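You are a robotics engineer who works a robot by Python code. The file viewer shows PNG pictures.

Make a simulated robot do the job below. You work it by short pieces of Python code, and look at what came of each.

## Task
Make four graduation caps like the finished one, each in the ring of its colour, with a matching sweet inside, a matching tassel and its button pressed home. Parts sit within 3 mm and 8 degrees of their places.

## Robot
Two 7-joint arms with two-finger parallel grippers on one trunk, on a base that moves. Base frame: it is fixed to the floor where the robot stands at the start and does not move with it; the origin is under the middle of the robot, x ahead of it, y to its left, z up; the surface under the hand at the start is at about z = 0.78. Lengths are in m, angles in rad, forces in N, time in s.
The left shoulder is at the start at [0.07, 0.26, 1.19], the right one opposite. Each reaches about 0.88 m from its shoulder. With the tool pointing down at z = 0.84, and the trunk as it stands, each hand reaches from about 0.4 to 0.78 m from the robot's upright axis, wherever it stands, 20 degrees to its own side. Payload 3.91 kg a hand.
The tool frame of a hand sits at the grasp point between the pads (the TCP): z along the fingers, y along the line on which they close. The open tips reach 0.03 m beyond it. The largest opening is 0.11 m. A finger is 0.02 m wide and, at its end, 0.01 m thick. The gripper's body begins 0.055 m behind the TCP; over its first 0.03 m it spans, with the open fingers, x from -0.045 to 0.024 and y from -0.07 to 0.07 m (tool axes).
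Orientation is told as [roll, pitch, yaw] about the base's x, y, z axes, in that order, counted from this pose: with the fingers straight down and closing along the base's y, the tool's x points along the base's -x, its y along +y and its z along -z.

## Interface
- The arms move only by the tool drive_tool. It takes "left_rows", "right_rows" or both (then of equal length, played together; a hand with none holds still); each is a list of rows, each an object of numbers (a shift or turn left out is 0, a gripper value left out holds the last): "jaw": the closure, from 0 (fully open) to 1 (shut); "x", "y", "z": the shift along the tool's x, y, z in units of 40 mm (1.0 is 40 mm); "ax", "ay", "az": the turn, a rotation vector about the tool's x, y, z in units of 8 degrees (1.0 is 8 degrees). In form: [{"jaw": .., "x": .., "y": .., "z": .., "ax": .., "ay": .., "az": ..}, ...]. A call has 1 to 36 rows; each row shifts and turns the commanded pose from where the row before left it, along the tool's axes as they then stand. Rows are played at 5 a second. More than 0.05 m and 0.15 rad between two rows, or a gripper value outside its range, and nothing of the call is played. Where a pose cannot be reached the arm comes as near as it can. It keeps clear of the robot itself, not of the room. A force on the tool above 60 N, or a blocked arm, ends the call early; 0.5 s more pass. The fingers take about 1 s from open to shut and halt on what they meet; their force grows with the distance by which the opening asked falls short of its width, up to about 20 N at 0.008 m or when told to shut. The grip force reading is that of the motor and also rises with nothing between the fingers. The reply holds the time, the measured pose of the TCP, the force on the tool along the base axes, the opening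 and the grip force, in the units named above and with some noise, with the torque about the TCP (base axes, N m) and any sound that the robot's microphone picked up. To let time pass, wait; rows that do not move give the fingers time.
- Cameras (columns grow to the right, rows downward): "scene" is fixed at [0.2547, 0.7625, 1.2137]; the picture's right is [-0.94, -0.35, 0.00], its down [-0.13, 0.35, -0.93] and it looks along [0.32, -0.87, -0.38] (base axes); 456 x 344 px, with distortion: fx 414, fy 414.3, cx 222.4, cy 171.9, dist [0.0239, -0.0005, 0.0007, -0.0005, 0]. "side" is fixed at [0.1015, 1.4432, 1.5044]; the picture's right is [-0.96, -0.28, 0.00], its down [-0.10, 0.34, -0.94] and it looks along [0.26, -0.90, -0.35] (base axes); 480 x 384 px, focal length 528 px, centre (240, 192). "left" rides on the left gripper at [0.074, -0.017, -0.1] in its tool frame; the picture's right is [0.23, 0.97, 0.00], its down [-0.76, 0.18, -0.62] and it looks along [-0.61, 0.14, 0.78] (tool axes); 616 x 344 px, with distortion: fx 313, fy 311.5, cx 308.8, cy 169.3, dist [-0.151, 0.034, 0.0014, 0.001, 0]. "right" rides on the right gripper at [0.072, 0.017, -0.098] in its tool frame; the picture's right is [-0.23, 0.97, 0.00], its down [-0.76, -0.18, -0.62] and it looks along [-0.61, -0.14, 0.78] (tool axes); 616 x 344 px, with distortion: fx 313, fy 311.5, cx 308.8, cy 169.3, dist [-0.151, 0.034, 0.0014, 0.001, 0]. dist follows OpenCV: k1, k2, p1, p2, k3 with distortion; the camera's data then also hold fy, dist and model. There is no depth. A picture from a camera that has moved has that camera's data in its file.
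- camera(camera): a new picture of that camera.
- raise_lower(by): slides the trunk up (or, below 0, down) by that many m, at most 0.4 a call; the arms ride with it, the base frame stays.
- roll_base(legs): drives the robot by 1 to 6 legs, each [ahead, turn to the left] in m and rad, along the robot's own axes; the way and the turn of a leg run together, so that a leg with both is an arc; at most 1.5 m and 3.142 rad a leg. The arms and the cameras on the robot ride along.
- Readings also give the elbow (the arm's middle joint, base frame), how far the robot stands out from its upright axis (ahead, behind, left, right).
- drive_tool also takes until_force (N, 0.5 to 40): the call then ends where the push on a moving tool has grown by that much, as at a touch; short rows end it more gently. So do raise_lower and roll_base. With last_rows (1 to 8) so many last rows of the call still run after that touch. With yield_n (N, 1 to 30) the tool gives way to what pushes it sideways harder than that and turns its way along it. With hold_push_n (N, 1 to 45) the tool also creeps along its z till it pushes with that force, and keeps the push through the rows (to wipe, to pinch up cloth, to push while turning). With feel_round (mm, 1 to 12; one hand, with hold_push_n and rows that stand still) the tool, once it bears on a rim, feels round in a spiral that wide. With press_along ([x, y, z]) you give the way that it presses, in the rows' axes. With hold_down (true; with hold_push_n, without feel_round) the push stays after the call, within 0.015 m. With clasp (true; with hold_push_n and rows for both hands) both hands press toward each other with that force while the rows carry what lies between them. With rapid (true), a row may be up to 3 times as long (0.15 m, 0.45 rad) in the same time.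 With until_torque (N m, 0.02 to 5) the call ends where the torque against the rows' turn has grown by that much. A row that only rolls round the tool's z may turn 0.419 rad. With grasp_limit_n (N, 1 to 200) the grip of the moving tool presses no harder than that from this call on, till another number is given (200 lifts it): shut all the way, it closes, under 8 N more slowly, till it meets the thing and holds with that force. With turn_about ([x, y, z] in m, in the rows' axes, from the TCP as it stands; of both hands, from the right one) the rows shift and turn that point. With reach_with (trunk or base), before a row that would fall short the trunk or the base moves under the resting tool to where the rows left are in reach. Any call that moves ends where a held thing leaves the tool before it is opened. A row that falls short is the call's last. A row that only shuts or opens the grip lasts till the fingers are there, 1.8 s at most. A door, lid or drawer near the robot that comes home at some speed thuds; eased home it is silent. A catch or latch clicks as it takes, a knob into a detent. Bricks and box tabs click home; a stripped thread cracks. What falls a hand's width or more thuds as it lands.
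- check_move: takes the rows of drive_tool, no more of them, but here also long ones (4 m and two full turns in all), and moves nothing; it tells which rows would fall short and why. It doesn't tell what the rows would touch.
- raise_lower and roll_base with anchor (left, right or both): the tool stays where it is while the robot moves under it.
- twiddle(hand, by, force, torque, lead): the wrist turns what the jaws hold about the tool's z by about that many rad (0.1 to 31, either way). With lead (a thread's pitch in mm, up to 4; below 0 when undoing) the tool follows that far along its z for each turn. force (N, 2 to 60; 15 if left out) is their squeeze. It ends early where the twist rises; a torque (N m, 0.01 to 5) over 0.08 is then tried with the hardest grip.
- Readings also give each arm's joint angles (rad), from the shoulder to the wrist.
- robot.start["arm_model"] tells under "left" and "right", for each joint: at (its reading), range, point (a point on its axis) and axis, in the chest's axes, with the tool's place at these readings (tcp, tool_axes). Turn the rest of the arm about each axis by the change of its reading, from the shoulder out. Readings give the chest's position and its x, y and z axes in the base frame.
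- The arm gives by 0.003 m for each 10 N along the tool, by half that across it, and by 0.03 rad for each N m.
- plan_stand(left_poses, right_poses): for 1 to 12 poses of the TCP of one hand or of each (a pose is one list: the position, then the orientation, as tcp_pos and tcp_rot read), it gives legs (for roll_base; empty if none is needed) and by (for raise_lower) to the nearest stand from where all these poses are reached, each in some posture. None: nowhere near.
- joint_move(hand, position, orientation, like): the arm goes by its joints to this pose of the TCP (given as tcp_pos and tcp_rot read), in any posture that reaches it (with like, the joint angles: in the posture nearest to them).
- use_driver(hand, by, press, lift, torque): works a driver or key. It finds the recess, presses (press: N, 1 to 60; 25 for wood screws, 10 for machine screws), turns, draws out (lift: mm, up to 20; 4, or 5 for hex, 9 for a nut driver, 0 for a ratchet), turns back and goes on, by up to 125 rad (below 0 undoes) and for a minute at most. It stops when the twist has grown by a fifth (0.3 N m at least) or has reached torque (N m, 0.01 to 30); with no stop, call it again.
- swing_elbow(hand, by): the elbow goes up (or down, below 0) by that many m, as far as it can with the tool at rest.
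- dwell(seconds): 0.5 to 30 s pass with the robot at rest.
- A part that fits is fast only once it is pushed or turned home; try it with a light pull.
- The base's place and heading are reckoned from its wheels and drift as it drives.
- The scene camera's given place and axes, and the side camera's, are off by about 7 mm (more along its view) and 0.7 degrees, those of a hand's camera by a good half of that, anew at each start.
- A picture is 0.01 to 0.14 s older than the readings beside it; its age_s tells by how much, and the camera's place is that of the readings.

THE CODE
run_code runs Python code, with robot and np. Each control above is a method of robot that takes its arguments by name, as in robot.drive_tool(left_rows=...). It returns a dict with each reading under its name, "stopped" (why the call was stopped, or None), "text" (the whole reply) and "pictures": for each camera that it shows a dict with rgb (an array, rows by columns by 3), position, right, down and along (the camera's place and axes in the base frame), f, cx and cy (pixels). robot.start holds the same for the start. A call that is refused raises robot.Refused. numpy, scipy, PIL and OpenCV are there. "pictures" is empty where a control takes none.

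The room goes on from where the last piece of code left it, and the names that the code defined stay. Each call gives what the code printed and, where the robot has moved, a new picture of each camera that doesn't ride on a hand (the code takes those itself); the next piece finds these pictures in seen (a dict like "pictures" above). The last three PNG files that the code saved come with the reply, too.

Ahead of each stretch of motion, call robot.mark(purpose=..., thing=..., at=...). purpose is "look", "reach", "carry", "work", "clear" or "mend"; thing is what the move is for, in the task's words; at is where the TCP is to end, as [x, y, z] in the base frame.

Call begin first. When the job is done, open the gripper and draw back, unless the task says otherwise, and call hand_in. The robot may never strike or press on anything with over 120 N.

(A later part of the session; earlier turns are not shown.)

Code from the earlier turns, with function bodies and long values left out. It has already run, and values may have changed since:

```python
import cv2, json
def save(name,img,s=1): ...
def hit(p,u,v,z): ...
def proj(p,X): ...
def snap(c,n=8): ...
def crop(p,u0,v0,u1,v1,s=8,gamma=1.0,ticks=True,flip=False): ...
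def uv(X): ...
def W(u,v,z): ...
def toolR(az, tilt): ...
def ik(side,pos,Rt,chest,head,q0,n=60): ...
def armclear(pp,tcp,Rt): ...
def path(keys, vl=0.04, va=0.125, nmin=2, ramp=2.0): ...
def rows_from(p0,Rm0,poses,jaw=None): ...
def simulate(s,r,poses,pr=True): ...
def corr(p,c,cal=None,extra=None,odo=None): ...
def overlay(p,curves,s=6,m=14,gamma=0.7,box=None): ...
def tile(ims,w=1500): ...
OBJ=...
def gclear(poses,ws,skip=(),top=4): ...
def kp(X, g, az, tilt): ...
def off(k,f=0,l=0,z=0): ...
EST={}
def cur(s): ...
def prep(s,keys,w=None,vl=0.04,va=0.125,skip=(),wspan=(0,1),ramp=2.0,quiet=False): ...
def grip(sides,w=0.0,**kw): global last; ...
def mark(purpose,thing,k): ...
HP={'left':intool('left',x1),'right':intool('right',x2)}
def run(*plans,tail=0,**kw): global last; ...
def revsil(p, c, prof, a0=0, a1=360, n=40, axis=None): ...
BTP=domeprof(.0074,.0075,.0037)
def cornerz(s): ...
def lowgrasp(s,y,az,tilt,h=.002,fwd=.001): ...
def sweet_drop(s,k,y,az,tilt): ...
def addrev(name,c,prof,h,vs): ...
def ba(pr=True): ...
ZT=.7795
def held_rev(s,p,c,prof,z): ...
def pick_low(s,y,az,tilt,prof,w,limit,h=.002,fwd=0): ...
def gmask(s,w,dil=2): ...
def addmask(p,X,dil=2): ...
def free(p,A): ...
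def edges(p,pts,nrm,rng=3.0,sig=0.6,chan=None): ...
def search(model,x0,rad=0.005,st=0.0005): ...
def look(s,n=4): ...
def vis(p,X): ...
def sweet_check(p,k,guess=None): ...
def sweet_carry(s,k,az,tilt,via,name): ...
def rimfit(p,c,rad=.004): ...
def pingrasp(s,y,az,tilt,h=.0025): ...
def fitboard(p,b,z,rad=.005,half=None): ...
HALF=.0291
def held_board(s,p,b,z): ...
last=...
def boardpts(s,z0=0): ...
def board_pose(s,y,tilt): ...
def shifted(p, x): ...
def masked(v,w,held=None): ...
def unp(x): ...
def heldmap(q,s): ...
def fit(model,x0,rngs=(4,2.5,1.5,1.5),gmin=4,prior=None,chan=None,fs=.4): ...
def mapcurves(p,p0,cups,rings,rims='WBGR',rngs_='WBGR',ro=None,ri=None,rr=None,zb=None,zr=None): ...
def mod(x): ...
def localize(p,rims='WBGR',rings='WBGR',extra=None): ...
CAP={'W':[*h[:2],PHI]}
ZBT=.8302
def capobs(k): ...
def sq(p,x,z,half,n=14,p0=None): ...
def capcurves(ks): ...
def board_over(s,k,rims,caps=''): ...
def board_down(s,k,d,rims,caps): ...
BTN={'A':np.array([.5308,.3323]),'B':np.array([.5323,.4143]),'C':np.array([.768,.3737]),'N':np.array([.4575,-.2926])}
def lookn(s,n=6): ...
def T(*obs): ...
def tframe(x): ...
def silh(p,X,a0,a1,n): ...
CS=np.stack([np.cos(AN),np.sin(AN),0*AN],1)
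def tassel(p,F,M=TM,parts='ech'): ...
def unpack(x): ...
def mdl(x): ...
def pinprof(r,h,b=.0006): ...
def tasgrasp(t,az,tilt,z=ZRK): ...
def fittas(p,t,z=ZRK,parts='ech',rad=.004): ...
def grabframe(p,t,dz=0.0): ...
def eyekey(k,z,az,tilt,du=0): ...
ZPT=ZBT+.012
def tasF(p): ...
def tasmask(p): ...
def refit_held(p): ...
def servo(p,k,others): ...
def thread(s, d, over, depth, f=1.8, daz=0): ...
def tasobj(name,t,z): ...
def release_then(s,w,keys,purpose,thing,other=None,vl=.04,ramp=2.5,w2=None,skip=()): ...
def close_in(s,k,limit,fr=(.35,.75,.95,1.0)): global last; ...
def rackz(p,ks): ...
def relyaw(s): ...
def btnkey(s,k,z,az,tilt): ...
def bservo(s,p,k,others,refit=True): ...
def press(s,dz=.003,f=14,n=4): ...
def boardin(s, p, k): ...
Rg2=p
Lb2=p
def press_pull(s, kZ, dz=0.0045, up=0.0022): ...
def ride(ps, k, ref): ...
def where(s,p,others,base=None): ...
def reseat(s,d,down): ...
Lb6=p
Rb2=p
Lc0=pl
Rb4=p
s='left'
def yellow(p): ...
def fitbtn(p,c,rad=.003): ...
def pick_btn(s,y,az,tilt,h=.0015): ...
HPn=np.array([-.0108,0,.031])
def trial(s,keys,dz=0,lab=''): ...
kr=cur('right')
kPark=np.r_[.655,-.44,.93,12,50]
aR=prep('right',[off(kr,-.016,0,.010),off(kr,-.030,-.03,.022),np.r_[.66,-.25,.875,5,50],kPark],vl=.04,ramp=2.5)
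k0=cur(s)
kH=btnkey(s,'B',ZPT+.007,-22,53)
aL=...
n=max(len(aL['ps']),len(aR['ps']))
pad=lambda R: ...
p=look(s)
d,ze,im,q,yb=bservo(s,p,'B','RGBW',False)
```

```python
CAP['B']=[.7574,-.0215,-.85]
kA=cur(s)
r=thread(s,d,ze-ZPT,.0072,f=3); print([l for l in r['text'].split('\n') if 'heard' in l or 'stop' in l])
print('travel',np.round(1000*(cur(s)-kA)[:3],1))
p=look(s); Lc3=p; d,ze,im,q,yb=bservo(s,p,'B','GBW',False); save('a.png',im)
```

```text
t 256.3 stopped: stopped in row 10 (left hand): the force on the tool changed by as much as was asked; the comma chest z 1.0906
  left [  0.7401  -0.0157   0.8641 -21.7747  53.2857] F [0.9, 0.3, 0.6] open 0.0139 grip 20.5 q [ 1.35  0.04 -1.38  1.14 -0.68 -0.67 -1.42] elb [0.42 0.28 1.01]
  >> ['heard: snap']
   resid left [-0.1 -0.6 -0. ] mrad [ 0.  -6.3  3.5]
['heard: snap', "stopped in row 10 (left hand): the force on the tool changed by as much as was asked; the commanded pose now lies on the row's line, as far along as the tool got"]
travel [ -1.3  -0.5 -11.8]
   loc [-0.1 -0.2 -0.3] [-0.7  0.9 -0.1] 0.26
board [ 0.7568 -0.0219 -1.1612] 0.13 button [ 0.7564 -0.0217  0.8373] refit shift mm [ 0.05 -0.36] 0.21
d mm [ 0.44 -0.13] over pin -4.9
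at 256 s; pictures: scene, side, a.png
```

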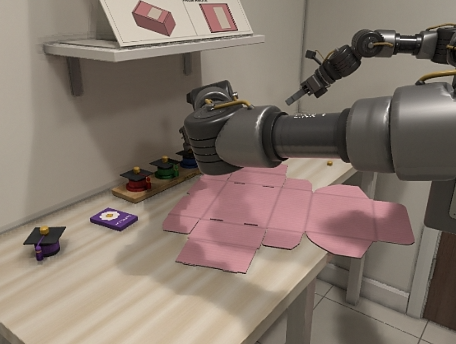

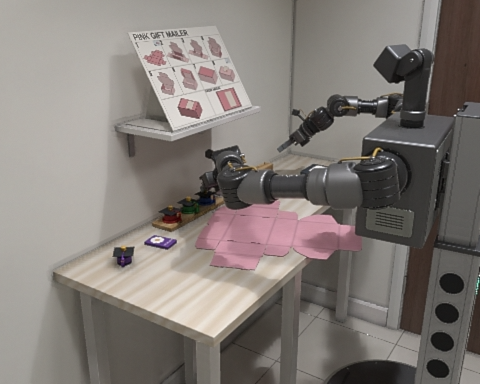

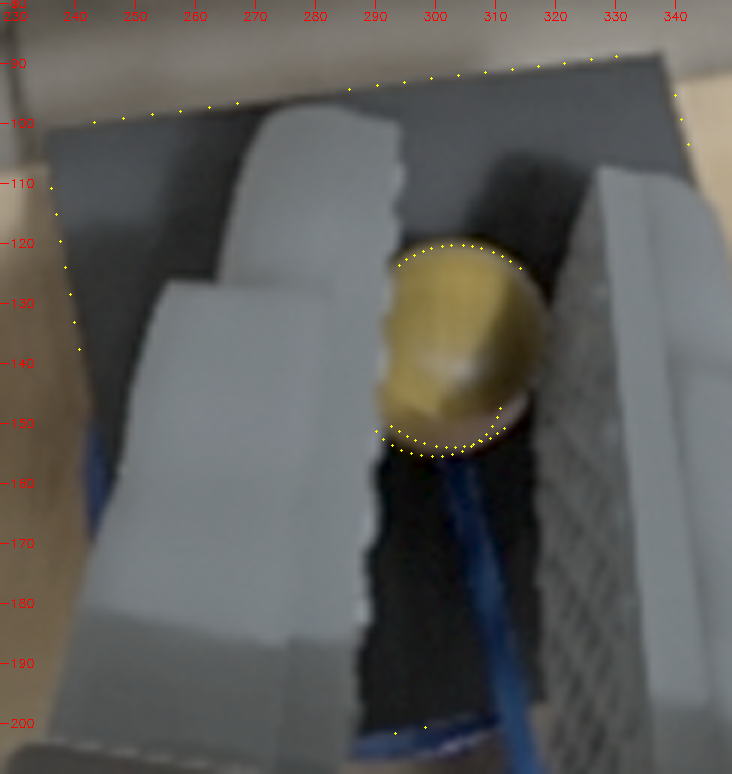

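```python
kZ=cur(s); Lc4,Lc5=press_pull(s,kZ,dz=.0065,up=.0024)
def depth(p,k):
    # distance of the board under the held button, from the board's apparent size
    tp,tR=p['tool']; B=tp+tR@HP[s]; pm=addmask(p,np.vstack([B+CS*.0076,B+CS*.0076+[0,0,.009]]),1)
    m=lambda x: sq(pm,[x[0],x[1],x[2]*1000],x[3],HALF,30)
    b=uv(B); x0=[b[0],b[1],CAP[k][2]/1000,b[2]-.006]
    x,e=fit(m,search(m,x0,.0015),rngs=(2,1.5,1.2),gmin=2); return np.round(1000*(b[2]-x[3]),2),np.round(1000*(x[:2]-b[:2]),2),round(e,2)
for p in (Lc3,Lc4,Lc5):
    q=where(s,p,'RGW'); print(np.round(heldmap(q,s),4),depth(p,'B'))
save('a.png',tile([crop(x,225,75,500,215,3,.6) for x in (Lc3,Lc4,Lc5)],900))
```

```text
t 257.4 stopped:  chest z 1.0904
  left [  0.7403  -0.015    0.8644 -22.1658  53.4574] F [-0.4, 1.7, 10.4] open 0.0139 grip 20.0 q [ 1.35  0.05 -1.38  1.13 -0.66 -0.65 -1.43] elb [0.42 0.28 1.01]
   resid left [-1.   1.3  5.5] mrad [-6.4 -2.9 -4. ]
['left_mean force: [-0.85, 2.45, 10.47]']
t 258.5 stopped:  chest z 1.091
  left [  0.7392  -0.0156   0.8674 -22.1758  52.9416] F [-0.1, -0.6, -0.3] open 0.0139 grip 20.1 q [ 1.35  0.05 -1.37  1.14 -0.69 -0.66 -1.42] elb [0.42 0.28 1.02]
   resid left [-0.8 -0.1 -0. ] mrad [ 0.   4.7 -6.1]
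['left_mean force: [0.4, 0.09, 0.0]']
   loc [-0.1 -0.4 -0.3] [-0.   0.6 -0. ] 0.24
[ 0.7563 -0.0218  0.8373] (np.float64(7.78), array([ 0.77, -0.21]), 0.1)
   loc [0.5 0.4 2.1] [ 0.8 -1.1 -2.8] 0.89
[ 0.7587 -0.0218  0.8332] (np.float64(8.43), array([ 0.87, -0.1 ]), 0.11)
   loc [-0.4 -0.4 -1. ] [ 0.3  0.8 -3.8] 0.27
[ 0.7555 -0.0221  0.839 ] (np.float64(7.98), array([ 0.62, -0.12]), 0.1)
at 259 s; pictures: scene, side, a.png
```

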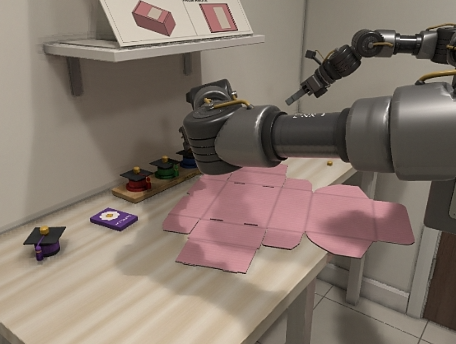

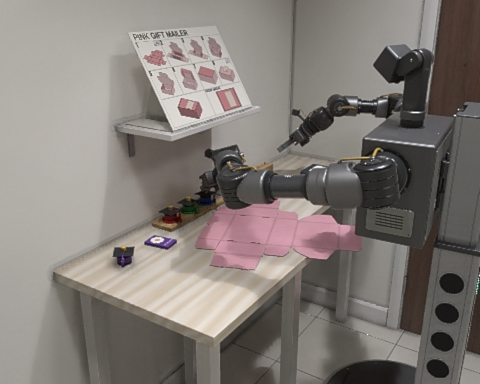

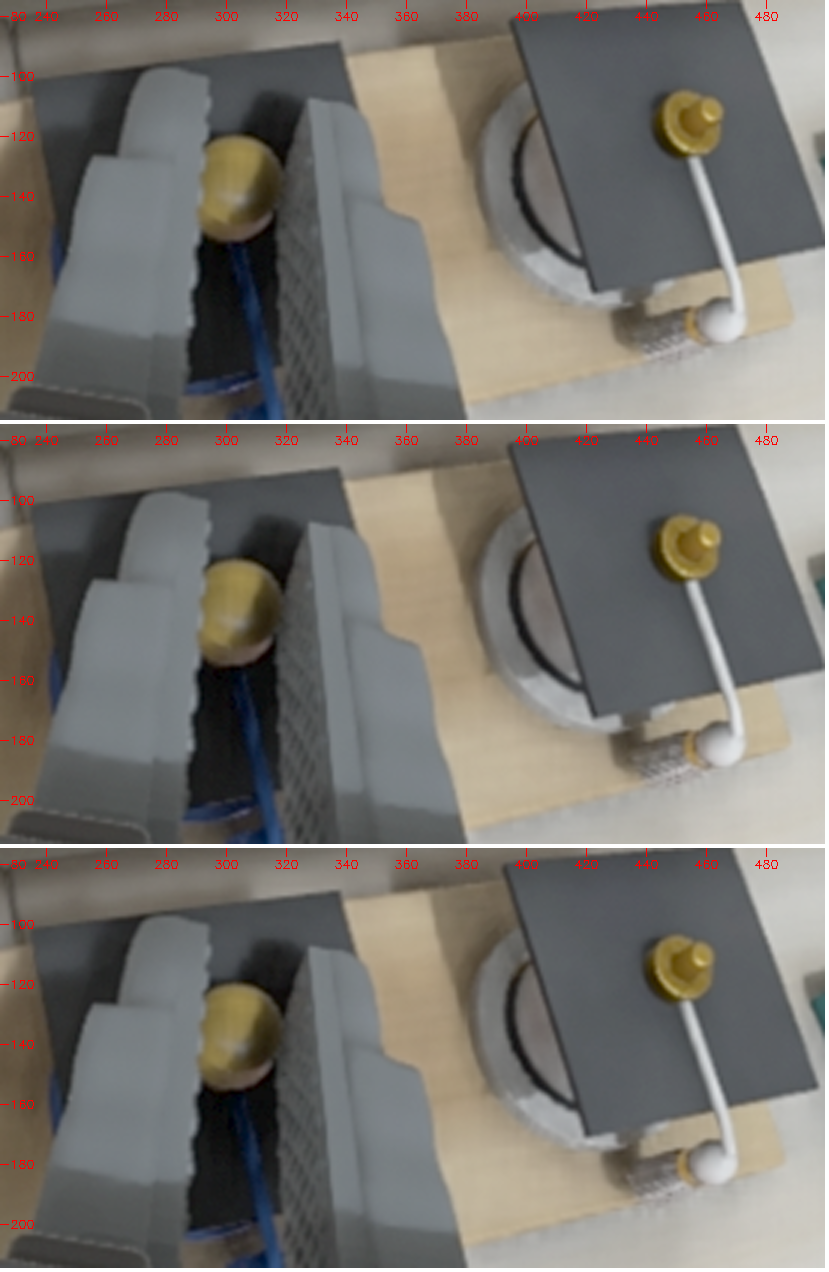

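```python
def btnheight(p,b,z,show=True,rad=.004):
    # board at height z, then the button's height on the board's axis
    yb,eb,cb=fitboard(p,b,z,rad)
    m=lambda x:[(p,revsil(p,(yb[0]+x[2],yb[1]+x[3],z+x[0]),[(r_+x[1]*(r_>.003),h_) for r_,h_ in BTP],0,360,48))]
    best=None
    for h0 in (.004,.005,.006,.007,.008):
        x,e=fit(m,[h0,0,0,0],rngs=(2,1.5,1.2),gmin=2,prior=lambda x:np.array([x[2],x[3]])/.00003)
        if best is None or e<best[1]: best=(x,e)
    x,e=best; print('board',np.round(yb,4),round(eb,2),'button underside over board %.2f mm'%(1000*x[0]),'dr %.2f'%(1000*x[1]),round(e,2))
    return overlay(p,[m(x)[0][1][0]]+cb,4,8,.6),yb
ims=[]
FIN=[.703,.454,20]
for a0 in (10,15,20,25,30):
    yb,eb,cb=fitboard(Lc0,[.703,.454,a0],ZT+.0347,.005); print(a0,np.round(yb,4),round(eb,2))
```

```text
10 [ 0.6999  0.4483 11.8073] 0.82
15 [ 0.699   0.45   15.7532] 0.63
20 [ 0.6997  0.4489 21.7621] 1.0
25 [ 0.6986  0.4497 25.1108] 0.7
30 [ 0.7005  0.4544 38.9497] 0.34
at 259 s; pictures: none, as the robot has not moved
```

```python
A=uv(hit(Lc0,17,84,ZT+.0347)); B=uv(hit(Lc0,139.5,75,ZT+.0347)); print(A,B,np.linalg.norm(A-B),np.degrees(np.arctan2(*(A-B)[1::-1]))-90)
yaw=np.degrees(np.arctan2(*(A-B)[1::-1]))-90; c=(A+B)[:2]/2-HALF*np.array([np.cos(np.radians(yaw)),np.sin(np.radians(yaw))])
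ims=[]
im,FIN=btnheight(Lc0,[c[0],c[1],yaw],ZT+.0347,rad=.002); ims.append(im)
for p,k in ((Lb2,'R'),(Lb6,'R'),(Rg2,'R'),(Rb2,'G'),(Rb4,'G')):
    im,_=btnheight(p,CAP[k],ZBT); ims.append(im)
save('a.png',tile(ims,1700))
```

```text
[0.7046 0.4945 0.8142] [0.7415 0.4497 0.8142] 0.058036601522739116 39.42794801569474
board [ 0.7006  0.4544 39.232 ] 0.33 button underside over board 5.37 mm dr 0.30 0.2
board [0.7597 0.1758 0.4572] 0.11 button underside over board 5.65 mm dr 0.26 0.24
board [0.7591 0.1744 0.3346] 0.15 button underside over board 5.79 mm dr 0.21 0.12
board [0.7592 0.1746 0.3373] 0.1 button underside over board 5.98 mm dr 0.24 0.18
board [ 0.7589  0.0774 -1.2362] 0.45 button underside over board 5.52 mm dr 0.39 0.65
board [ 0.7591  0.0785 -1.5074] 0.43 button underside over board 5.82 mm dr 0.51 0.38
at 259 s; pictures: a.png
```

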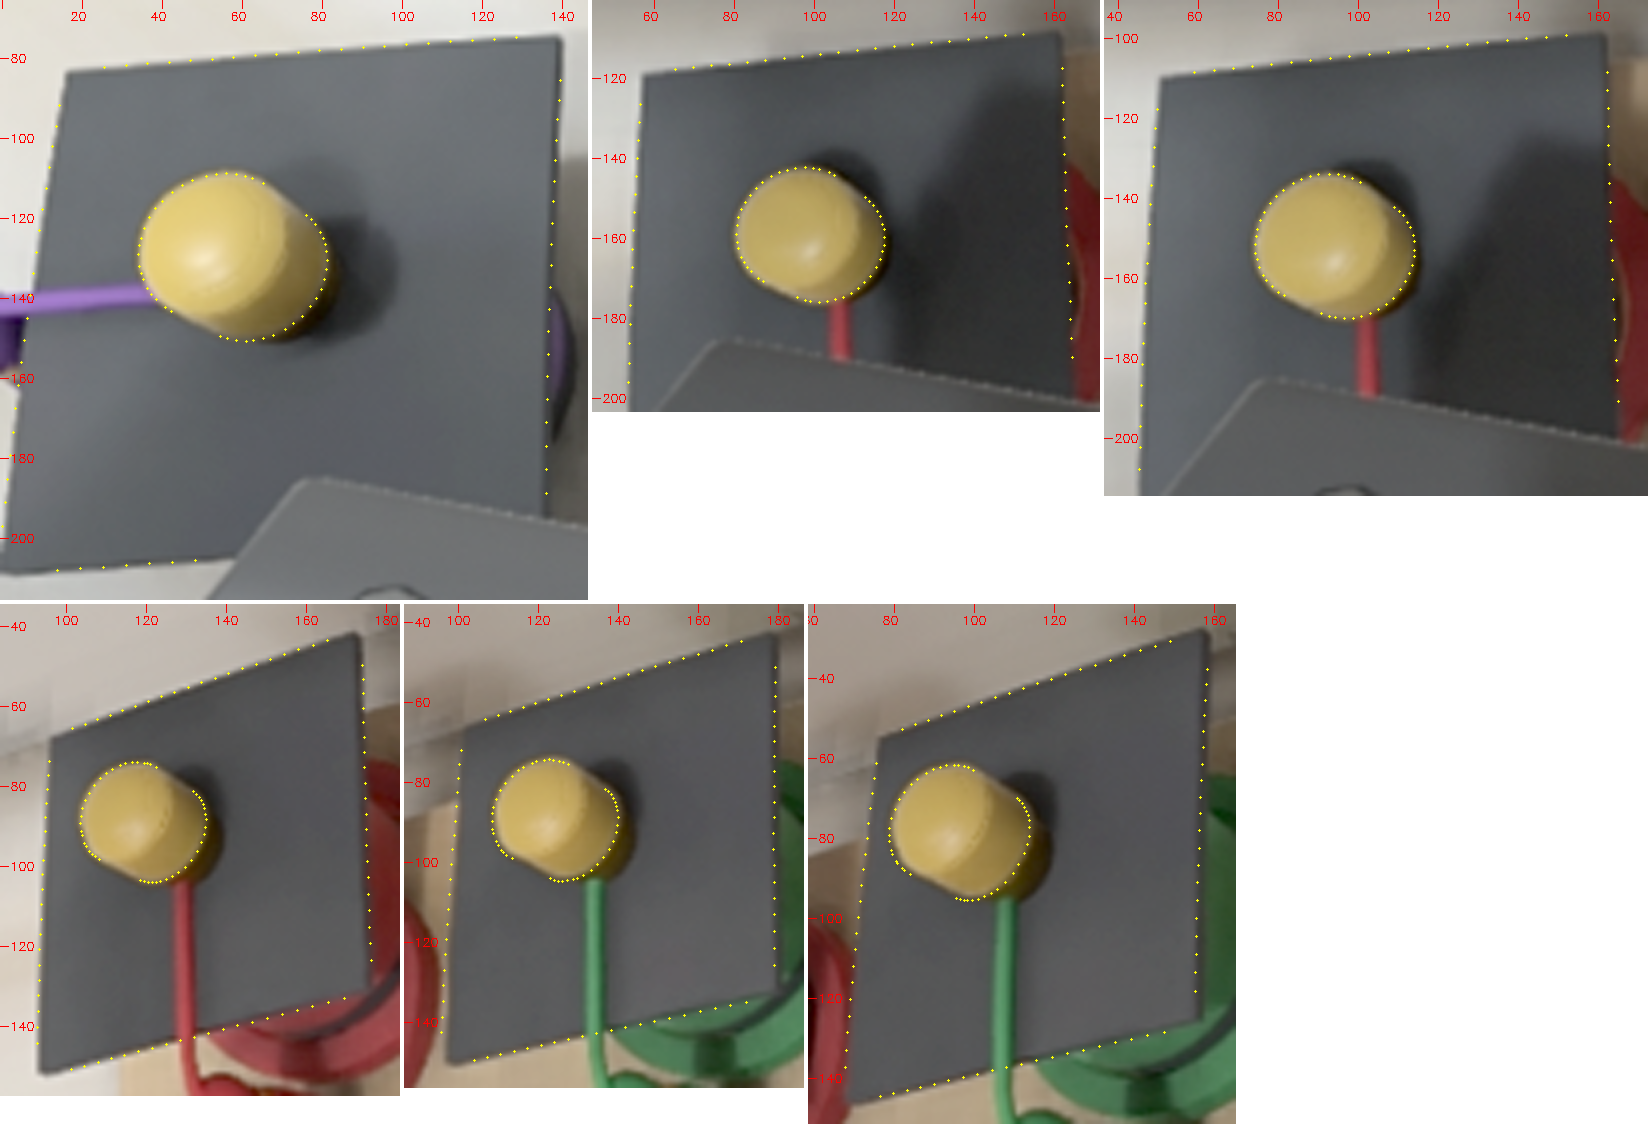

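```python
r=reseat(s,(.0012,.0012),.0033)
p=look(s); Lc6=p; q=where(s,p,'RGW'); print(np.round(heldmap(q,s),4), np.round(fitboard(q,CAP['B'],ZBT,.003)[0],4))
```

```text
t 259.6 stopped:  chest z 1.091
  left [  0.7405  -0.0157   0.864  -22.2452  53.1717] F [0.3, -0.5, 1.5] open 0.0139 grip 20.0 q [ 1.35  0.05 -1.38  1.14 -0.67 -0.65 -1.42] elb [0.42 0.28 1.01]
   resid left [-0.4 -0.5  0.3] mrad [-5.1  0.4 -3.5]
['left_mean force: [-0.1, -1.27, 1.86]']
   loc [ 0.1 -0.3  0.4] [-1.1  0.6 -2.8] 0.25
[ 0.7572 -0.021   0.8372] [ 0.7575 -0.0211 -1.4805]
at 260 s; pictures: scene, side
```

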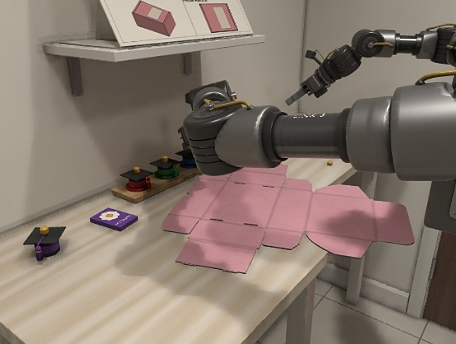

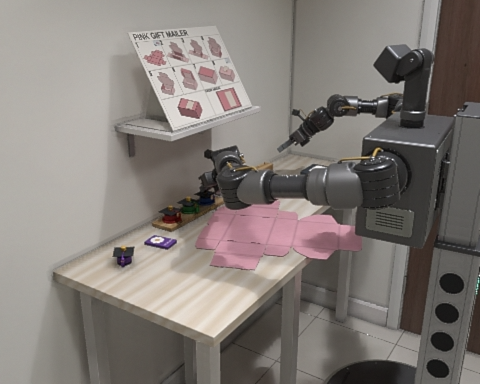

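```python
mark('clear','gold button',cur(s)); grip([s],w=.027)
CAP['B']=[.7575,-.0211,-1.4]; OBJ['btnB']=('c',.7575,-.0211,.0075,ZBT+.017)
p=look(s); Lc7=p; save('a.png',crop(p,225,75,500,215,4,.6))
kl=cur(s); AZN=-55; TN=55; kN=off(lowgrasp(s,BTN['N'],AZN,TN,h=.0015),-.004,0,.023)
aL=prep(s,[off(kl,-.005,0,.018),np.r_[.68,-.055,.886,-27,53.5],off(kN,-.01,.05,.022),kN],vl=.038,ramp=2.5); print(np.round(aL['ps'],3)); simulate(s,last,aL['ps'],True)
kS=lowgrasp(s,BTN['N'],AZN,TN,h=.0015)
print(robot.check_move(left_rows=rows_from(*EST[s],list(aL['ps'])+[kS]))['text'])
S_=corr(snap('scene',4),'scene'); print(proj(S_,W(*BTN['N'],ZT+.005))); save('b.png',crop(S_,300,135,370,195,10,.7))
```

```text
t 260.6 stopped:  chest z 1.091
  left [  0.7415  -0.0131   0.8635 -22.2452  53.1717] F [0.6, 0.1, -0.2] open 0.0272 grip 0.0 q [ 1.35  0.05 -1.38  1.14 -0.67 -0.65 -1.42] elb [0.42 0.28 1.02]
left 14 rows; arm ('shelf', 0.037) hand [('f:btnB', 5.0), ('f:cpinB', 10.1), ('f:btnN', 15.3), ('f:capB', 15.4)]
[[  0.74   -0.013   0.871 -22.108  53.101]
 [  0.728  -0.017   0.884 -22.609  53.145]
 [  0.7    -0.039   0.886 -25.113  53.355]
 [  0.672  -0.062   0.886 -27.94   53.564]
 [  0.644  -0.085   0.884 -31.772  53.79 ]
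 [  0.617  -0.109   0.88  -36.014  54.022]
 [  0.59   -0.133   0.876 -40.35   54.252]
 [  0.564  -0.158   0.872 -44.623  54.474]
 [  0.538  -0.182   0.867 -48.684  54.682]
 [  0.512  -0.207   0.861 -52.294  54.864]
 [  0.486  -0.231   0.854 -54.807  54.99 ]
 [  0.462  -0.256   0.843 -55.     55.   ]
 [  0.449  -0.27    0.834 -55.     55.   ]
 [  0.445  -0.274   0.829 -55.     55.   ]]
0 [  0.74   -0.013   0.871 -22.108  53.101] e 0.000 [ 1.36  0.05 -1.37  1.15 -0.7  -0.66 -1.41] [0.42 0.28 1.02] ('shelf', 0.046)
3 [  0.672  -0.062   0.886 -27.94   53.564] e 0.000 [ 1.34  0.04 -1.34  1.39 -0.82 -0.78 -1.29] [0.42 0.28 1.01] ('shelf', 0.061)
6 [  0.59   -0.133   0.876 -40.35   54.252] e 0.000 [ 1.3  -0.02 -1.38  1.54 -0.81 -0.79 -1.31] [0.42 0.25 1.  ] ('shelf', 0.108)
9 [  0.512  -0.207   0.861 -52.294  54.864] e 0.000 [ 1.26 -0.13 -1.45  1.59 -0.74 -0.77 -1.39] [0.41 0.21 0.98] ('table', 0.093)
12 [  0.449  -0.27    0.834 -55.     55.   ] e 0.000 [ 1.2  -0.28 -1.54  1.54 -0.65 -0.86 -1.42] [0.39 0.15 0.96] ('table', 0.066)
13 [  0.445  -0.274   0.829 -55.     55.   ] e 0.000 [ 1.19 -0.29 -1.55  1.53 -0.63 -0.86 -1.43] [0.39 0.15 0.96] ('table', 0.062)
every row is in reach
[[329.3199 162.7698]]
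at 261 s; pictures: scene, side, a.png, b.png
```

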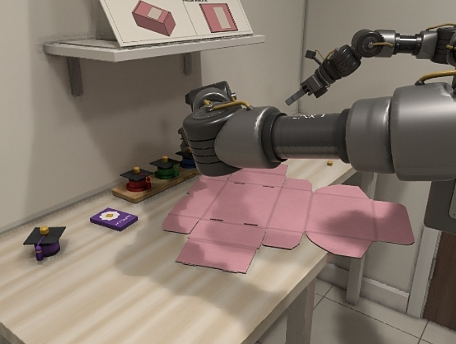

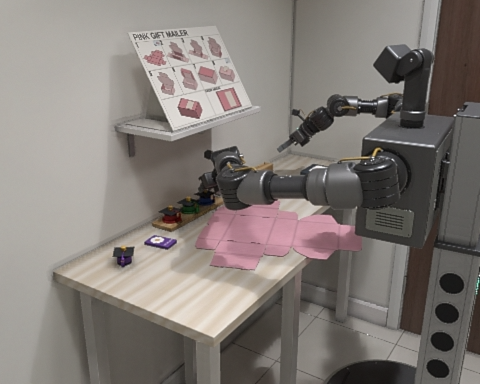

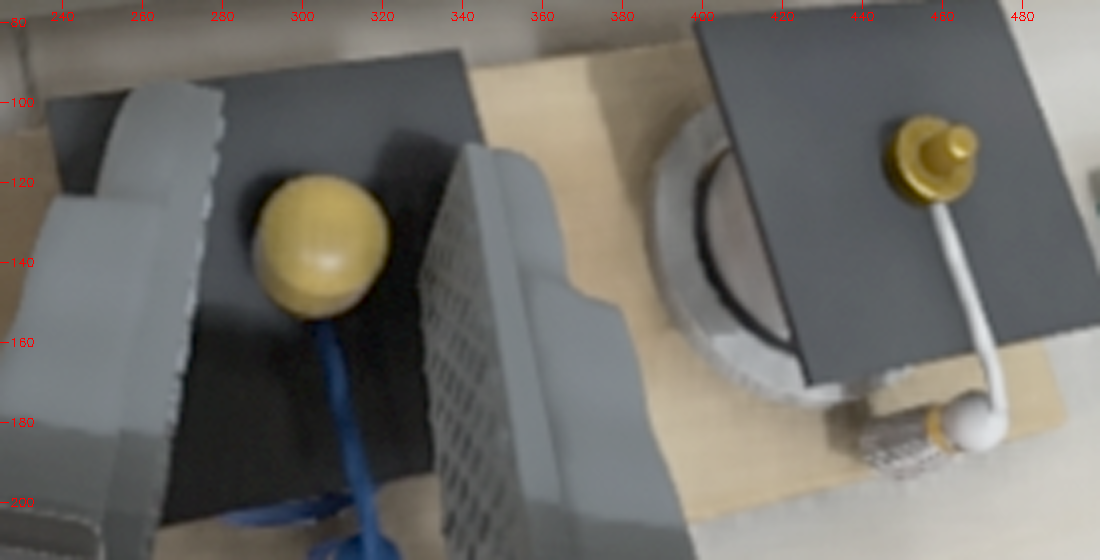

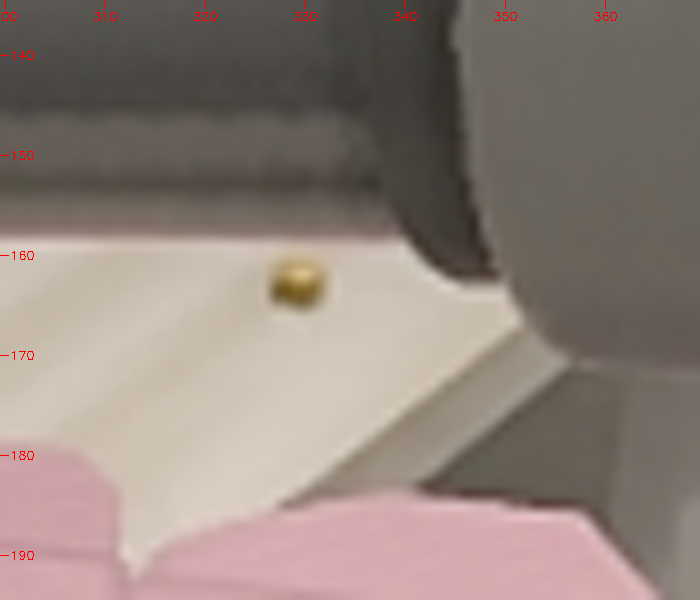

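```python
mark('reach','gold button',kS)
r=run(aL); pl=look(s); y,e,im2=fitbtn(pl,BTN['N'],.006); print(y,e)
save('a.png',im2); save('b.png',pl['rgb'],2)
```

```text
t 263.8 stopped:  chest z 1.091
  left [  0.4443  -0.278    0.8289 -54.7244  54.8896] F [-0.6, 0.3, -0.6] open 0.0272 grip 0.1 q [ 1.2  -0.3  -1.56  1.52 -0.63 -0.86 -1.41] elb [0.39 0.15 0.96]
   resid left [ 0.1 -1.9 -0.4] mrad [1.1 1.4 5.9]
yellow fit [ 0.4583 -0.2914] 0.23 edge fit [ 0.4584 -0.2918] 0.17
[ 0.4584 -0.2918] 0.16611408986198384
at 264 s; pictures: scene, side, a.png, b.png
```

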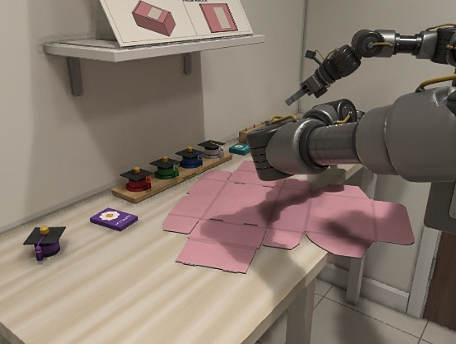

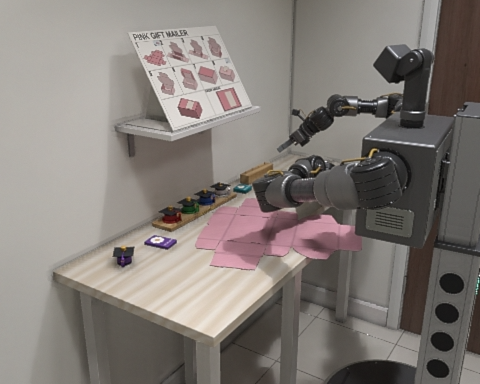

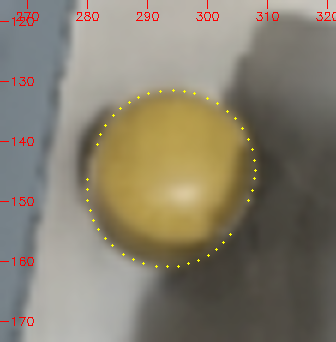

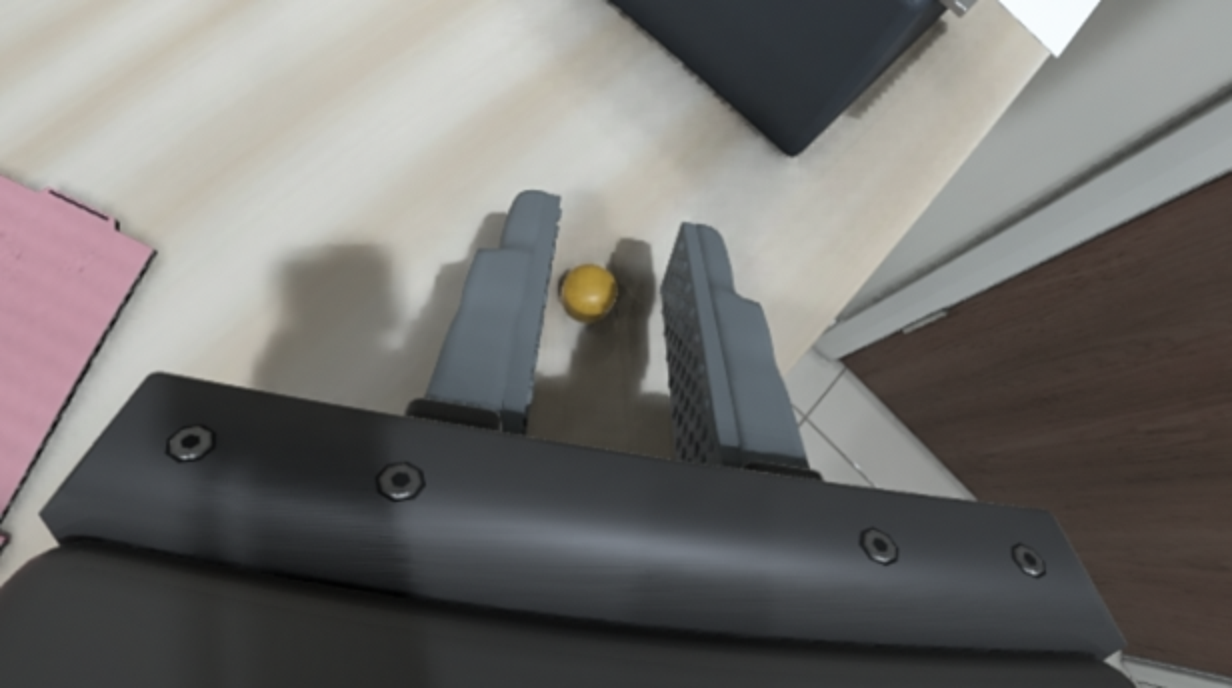

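```python
del OBJ['btnN']
im=pick_btn(s,y,AZN,TN); save('a.png',im)
k0=cur(s); AZW=-28; kH=btnkey(s,'W',ZPT+.007,AZW,TN)
aL=prep(s,[off(k0,0,0,.028),np.r_[.56,-.215,.868,-46,TN],off(kH,-.05,-.01,.014),kH],vl=.038,ramp=2.5); print(np.round(aL['ps'],3)); simulate(s,last,aL['ps'],True)
print(robot.check_move(left_rows=rows_from(*EST[s],list(aL['ps'])+[off(kH,0,0,-.02)]))['text'])
```

```text
left 5 rows; arm ('table', 0.039) hand [('f:table', 1.8), ('b:table', 21.5), ('f:box', 62.5), ('f:boxcard', 89.0)]
t 265.3 stopped:  chest z 1.091
  left [  0.4499  -0.2757   0.8064 -54.9849  54.8894] F [-0.1, 0.5, -0.7] open 0.0272 grip 0.1 q [ 1.18 -0.29 -1.63  1.48 -0.54 -0.82 -1.47] elb [0.38 0.15 0.96]
   resid left [ 2.4  0.9 -0.1] mrad [ 1.9  1.  -1.2]
corner z 0.7814517190937651
yellow fit [ 0.4573 -0.2926] 0.13 edge fit [ 0.4575 -0.2927] 0.15
[-0.0017 -0.0012  0.      0.023   0.0402]
t 266.2 stopped:  chest z 1.091
  left [  0.4459  -0.2775   0.8054 -55.0422  54.8894] F [1.1, 0.1, -0.4] open 0.014 grip 20.0 q [ 1.18 -0.3  -1.63  1.49 -0.54 -0.83 -1.46] elb [0.39 0.15 0.96]
   resid left [-0.2  0.1 -0.6] mrad [ 1.7  1.5 -1.2]
[ 0.4575 -0.2934] 0.2048750496414763 [-0.0104  0.0004  0.0316]
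left 13 rows; arm ('table', 0.046) hand [('f:table', 9.2), ('f:cpinW', 9.6), ('f:capW', 20.7), ('f:cupW', 23.4)]
[[  0.446  -0.277   0.814 -55.018  54.968]
 [  0.447  -0.277   0.836 -54.982  54.969]
 [  0.478  -0.261   0.851 -52.78   54.98 ]
 [  0.51   -0.244   0.858 -50.283  54.991]
 [  0.543  -0.226   0.865 -47.598  54.998]
 [  0.573  -0.204   0.871 -44.436  55.   ]
 [  0.599  -0.177   0.877 -40.447  55.   ]
 [  0.623  -0.149   0.882 -36.207  55.   ]
 [  0.648  -0.121   0.886 -32.027  55.   ]
 [  0.677  -0.097   0.889 -28.502  55.   ]
 [  0.714  -0.095   0.886 -28.     55.   ]
 [  0.733  -0.103   0.879 -28.     55.   ]
 [  0.738  -0.108   0.876 -28.     55.   ]]
0 [  0.446  -0.277   0.814 -55.018  54.968] e 0.000 [ 1.19 -0.3  -1.61  1.5  -0.56 -0.84 -1.45] [0.39 0.15 0.96] ('table', 0.046)
3 [  0.51   -0.244   0.858 -50.283  54.991] e 0.000 [ 1.26 -0.24 -1.47  1.47 -0.7  -0.8  -1.4 ] [0.4  0.17 0.98] ('table', 0.091)
6 [  0.599  -0.177   0.877 -40.447  55.   ] e 0.000 [ 1.31 -0.13 -1.4   1.39 -0.73 -0.77 -1.38] [0.42 0.21 1.  ] ('shelf', 0.107)
9 [  0.677  -0.097   0.889 -28.502  55.   ] e 0.000 [ 1.35 -0.04 -1.36  1.3  -0.75 -0.77 -1.35] [0.42 0.25 1.01] ('shelf', 0.061)
12 [  0.738  -0.108   0.876 -28.     55.   ] e 0.000 [ 1.37 -0.16 -1.4   0.92 -0.59 -0.57 -1.52] [0.42 0.2  1.02] ('shelf', 0.05)
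every row is in reach
at 266 s; pictures: scene, side, a.png
```

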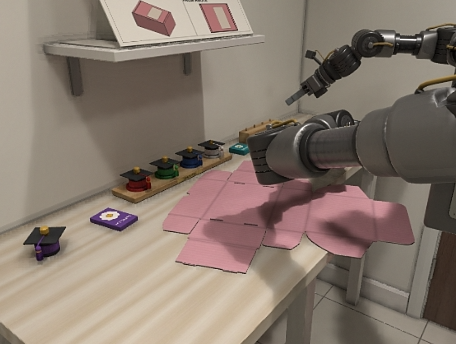

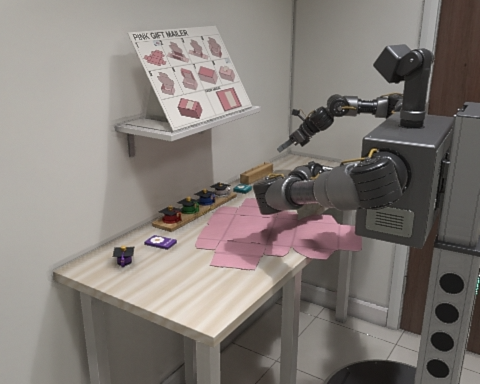

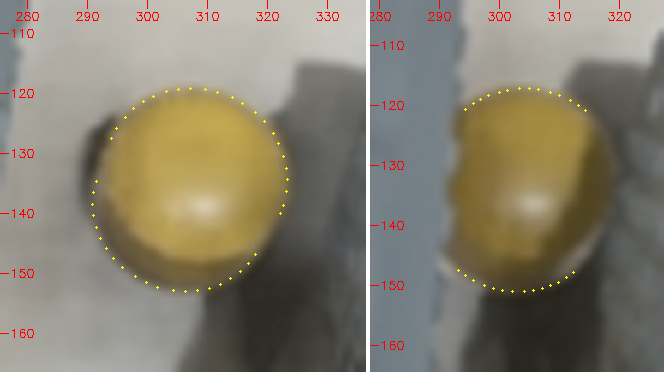

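```python
aL=prep(s,[off(k0,0,0,.028),np.r_[.58,-.2,.872,-43,TN],np.r_[.69,-.133,.889,-31,TN],kH],vl=.038,ramp=2.5); print(gclear(list(aL['ps'])+[off(kH,0,0,-.015)],.027,top=8))
mark('carry','gold button',btnkey(s,'W',ZBT+.005,AZW,TN))
r=run(aL); p=look(s); Ln2=p
d,ze,im,q,yb=bservo(s,p,'W','GBW',False); save('a.png',im); save('b.png',p['rgb'],2)
```

```text
left 13 rows; arm ('table', 0.046) hand [('f:table', 8.8), ('f:cpinW', 9.6), ('f:capW', 20.7), ('f:cupW', 23.4)]
[('f:capW', 5.7), ('f:cupW', 8.4), ('f:table', 8.8), ('f:cpinW', 10.5), ('f:tasW', 18.7), ('b:tasB', 23.7), ('b:table', 28.5), ('b:capB', 32.3)]
t 269.2 stopped:  chest z 1.091
  left [  0.74    -0.109    0.8745 -27.9146  55.4624] F [0.0, 0.2, -0.9] open 0.014 grip 19.8 q [ 1.37 -0.16 -1.41  0.92 -0.58 -0.56 -1.52] elb [0.42 0.2  1.02]
   resid left [ 1.7 -0.2 -1.2] mrad [-3.5 -7.2  0.4]
   loc [ 0.  -0.8 -0.7] [-1.   0.5 -0.5] 0.42
board [ 0.7562 -0.1175 -1.3049] 0.07 button [ 0.7568 -0.1184  0.8481] refit shift mm [-0.13 -0.45] 0.38
d mm [-0.6   0.83] over pin 5.9
at 269 s; pictures: scene, side, a.png, b.png
```

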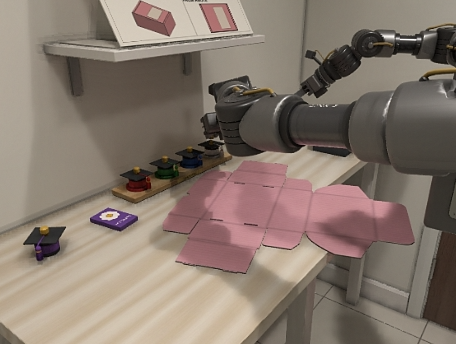

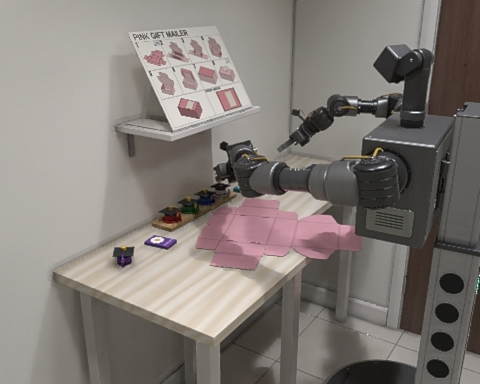

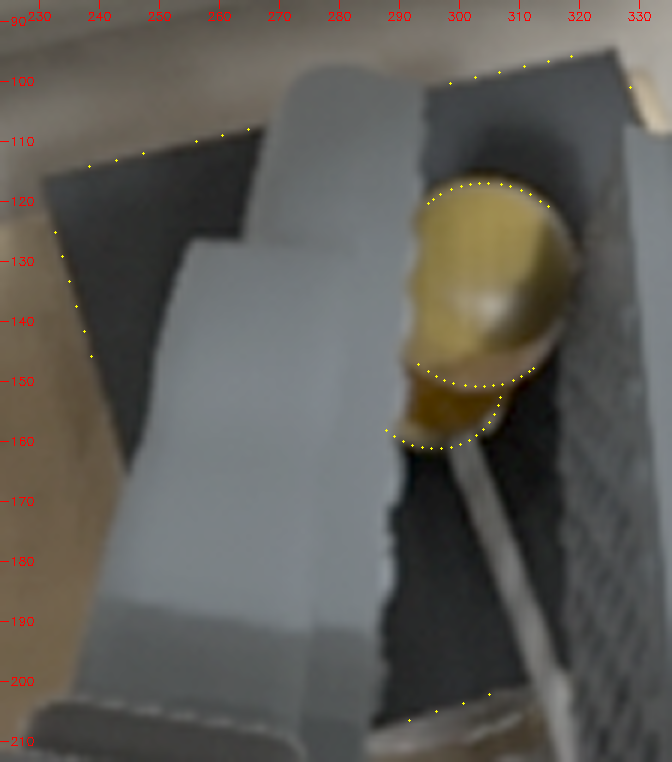

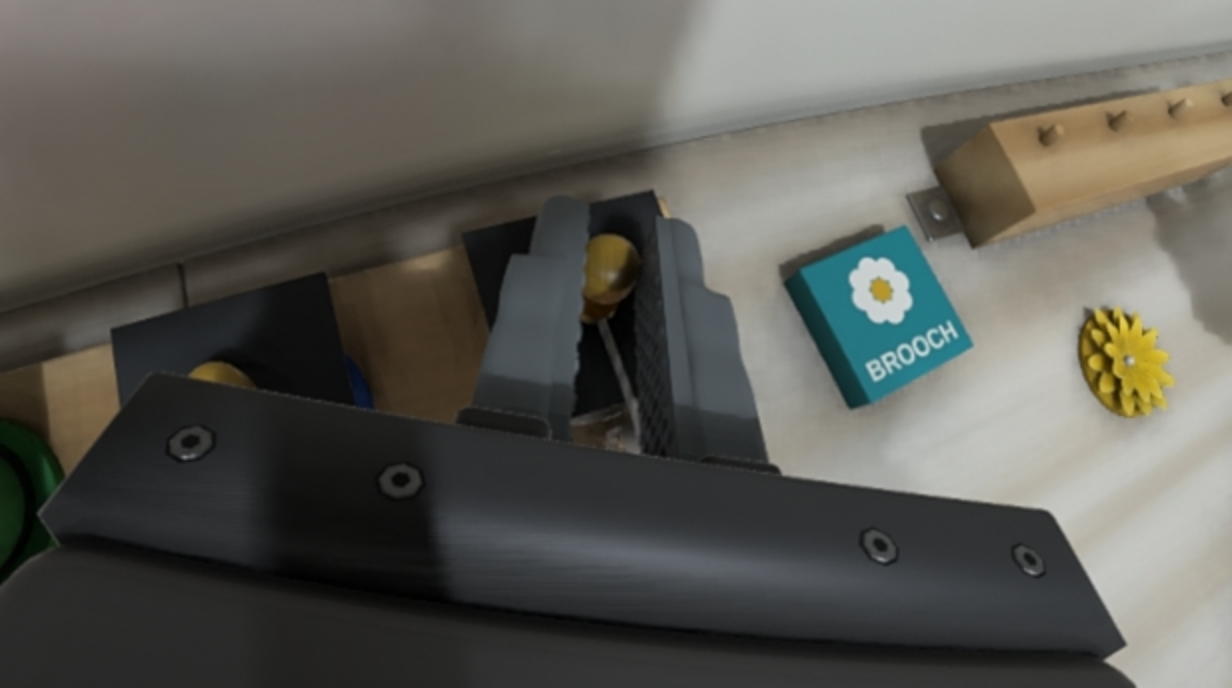

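```python
CAP['W']=[.7562,-.1175,-1.2]
kA=cur(s)
r=thread(s,d,ze-ZPT,.0072,f=3); print([l for l in r['text'].split('\n') if 'heard' in l or 'stop' in l])
print('travel',np.round(1000*(cur(s)-kA)[:3],1))
p=look(s); Ln3=p; d,ze,im,q,yb=bservo(s,p,'W','GBW',False); save('a.png',im)
```

```text
t 271.2 stopped:  chest z 1.0911
  left [  0.7368  -0.1088   0.8637 -27.9845  55.2343] F [0.6, 1.2, 1.2] open 0.014 grip 20.0 q [ 1.36 -0.15 -1.42  0.92 -0.56 -0.56 -1.52] elb [0.42 0.2  1.02]
  >> ['heard: snap']
   resid left [-0.9 -0.2  1.3] mrad [-3.3  2.7  1.2]
['heard: snap']
travel [ -0.9   0.8 -12.7]
   loc [-0.2 -1.  -0.2] [-1.4  0.9  0.4] 0.35
board [ 0.7554 -0.1176 -2.1175] 0.16 button [ 0.7557 -0.1179  0.8359] refit shift mm [-0.14 -0.49] 0.32
d mm [-0.36  0.24] over pin -6.3
at 271 s; pictures: scene, side, a.png
```

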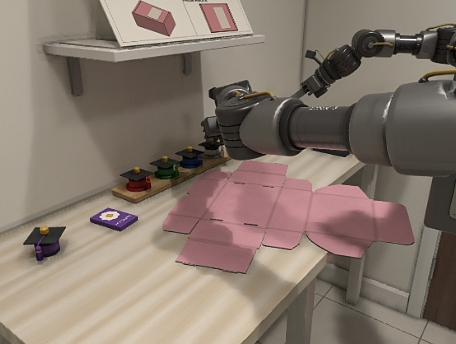

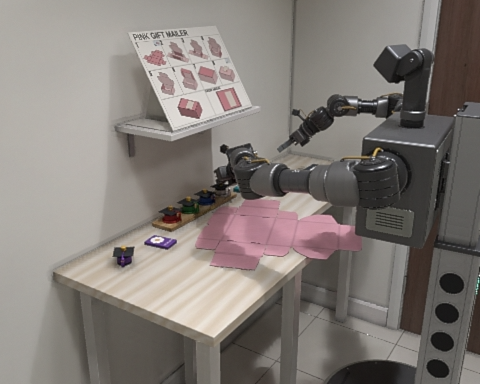

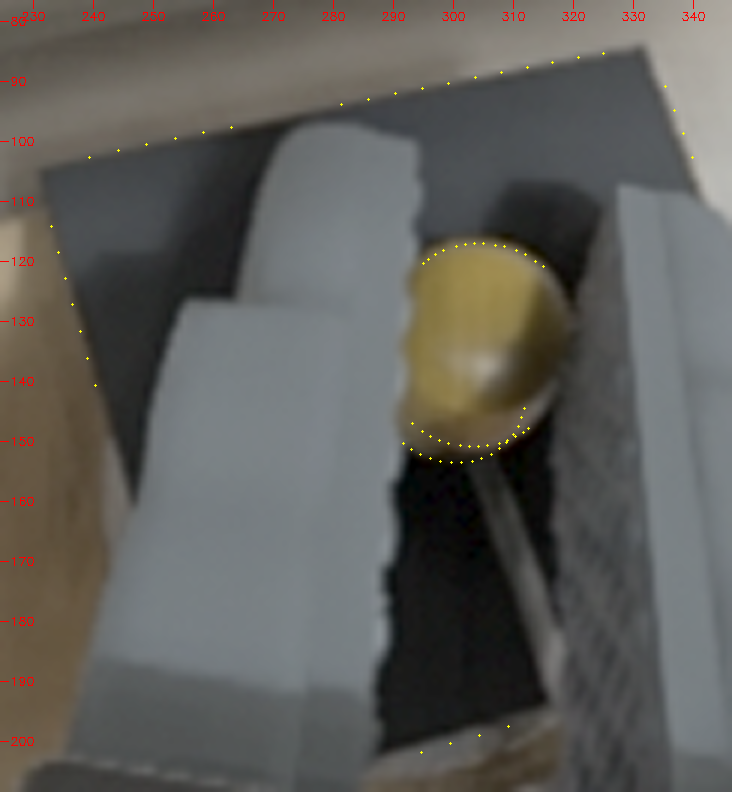

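```python
kZ=off(cur(s),0,0,.0006); Ln4,Ln5=press_pull(s,kZ,dz=.006,up=.0024)
for p in (Ln3,Ln4,Ln5):
    print(depth(p,'W'))
q=where(s,Ln5,'GB'); print(np.round(heldmap(q,s),4))
def shiftpx(a,b,box):
    u0,v0,u1,v1=box; A=a['rgb'][v0:v1,u0:u1].astype(np.float32).mean(2); B=b['rgb'][v0:v1,u0:u1].astype(np.float32).mean(2)
    w=np.eye(2,3,dtype=np.float32); cv2.findTransformECC(A,B,w,cv2.MOTION_TRANSLATION); return np.round(w[:,2],2)
for nm,box in (('own board L',(222,95,250,125)),('own board R',(320,78,342,100)),('brooch',(395,110,490,205)),('blue board',(50,130,180,175))):
    print(nm,shiftpx(Ln3,Ln4,box),shiftpx(Ln3,Ln5,box))
save('a.png',tile([crop(x,40,75,500,215,3,.6) for x in (Ln3,Ln5)],1400))
```

```text
t 272.3 stopped:  chest z 1.0913
  left [  0.7377  -0.1089   0.8628 -28.0363  55.6344] F [-0.3, 1.2, 8.4] open 0.014 grip 19.7 q [ 1.35 -0.16 -1.43  0.91 -0.55 -0.55 -1.53] elb [0.42 0.2  1.02]
   resid left [-2.1  0.   5.7] mrad [-5.9 -4.4 -1. ]
['left_mean force: [-0.81, 1.57, 9.1]']
t 273.4 stopped:  chest z 1.0911
  left [  0.7373  -0.1088   0.8645 -28.1132  54.9467] F [0.3, -0.1, 0.1] open 0.014 grip 19.7 q [ 1.36 -0.15 -1.42  0.92 -0.57 -0.56 -1.52] elb [0.42 0.2  1.02]
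   resid left [-1.1 -0.5 -0.5] mrad [ 1.9  3.9 -1.6]
['left_mean force: [-0.45, 0.13, -0.31]']
(np.float64(7.3), array([ 0.44, -0.05]), 0.07)
(np.float64(7.18), array([ 0.3 , -0.08]), 0.07)
(np.float64(6.69), array([ 0.28, -0.19]), 0.07)
   loc [-0.9 -0.6 -0.5] [-0.1  1.   0.3] 0.25
[ 0.7547 -0.1175  0.8384]
own board L [0.5  0.66] [ 0.14 -0.02]
own board R [0.08 0.05] [ 0.09 -0.69]
brooch [0.93 0.69] [ 0.18 -0.88]
blue board [-0.83  0.97] [ 2.7  -0.09]
at 273 s; pictures: scene, side, a.png
```

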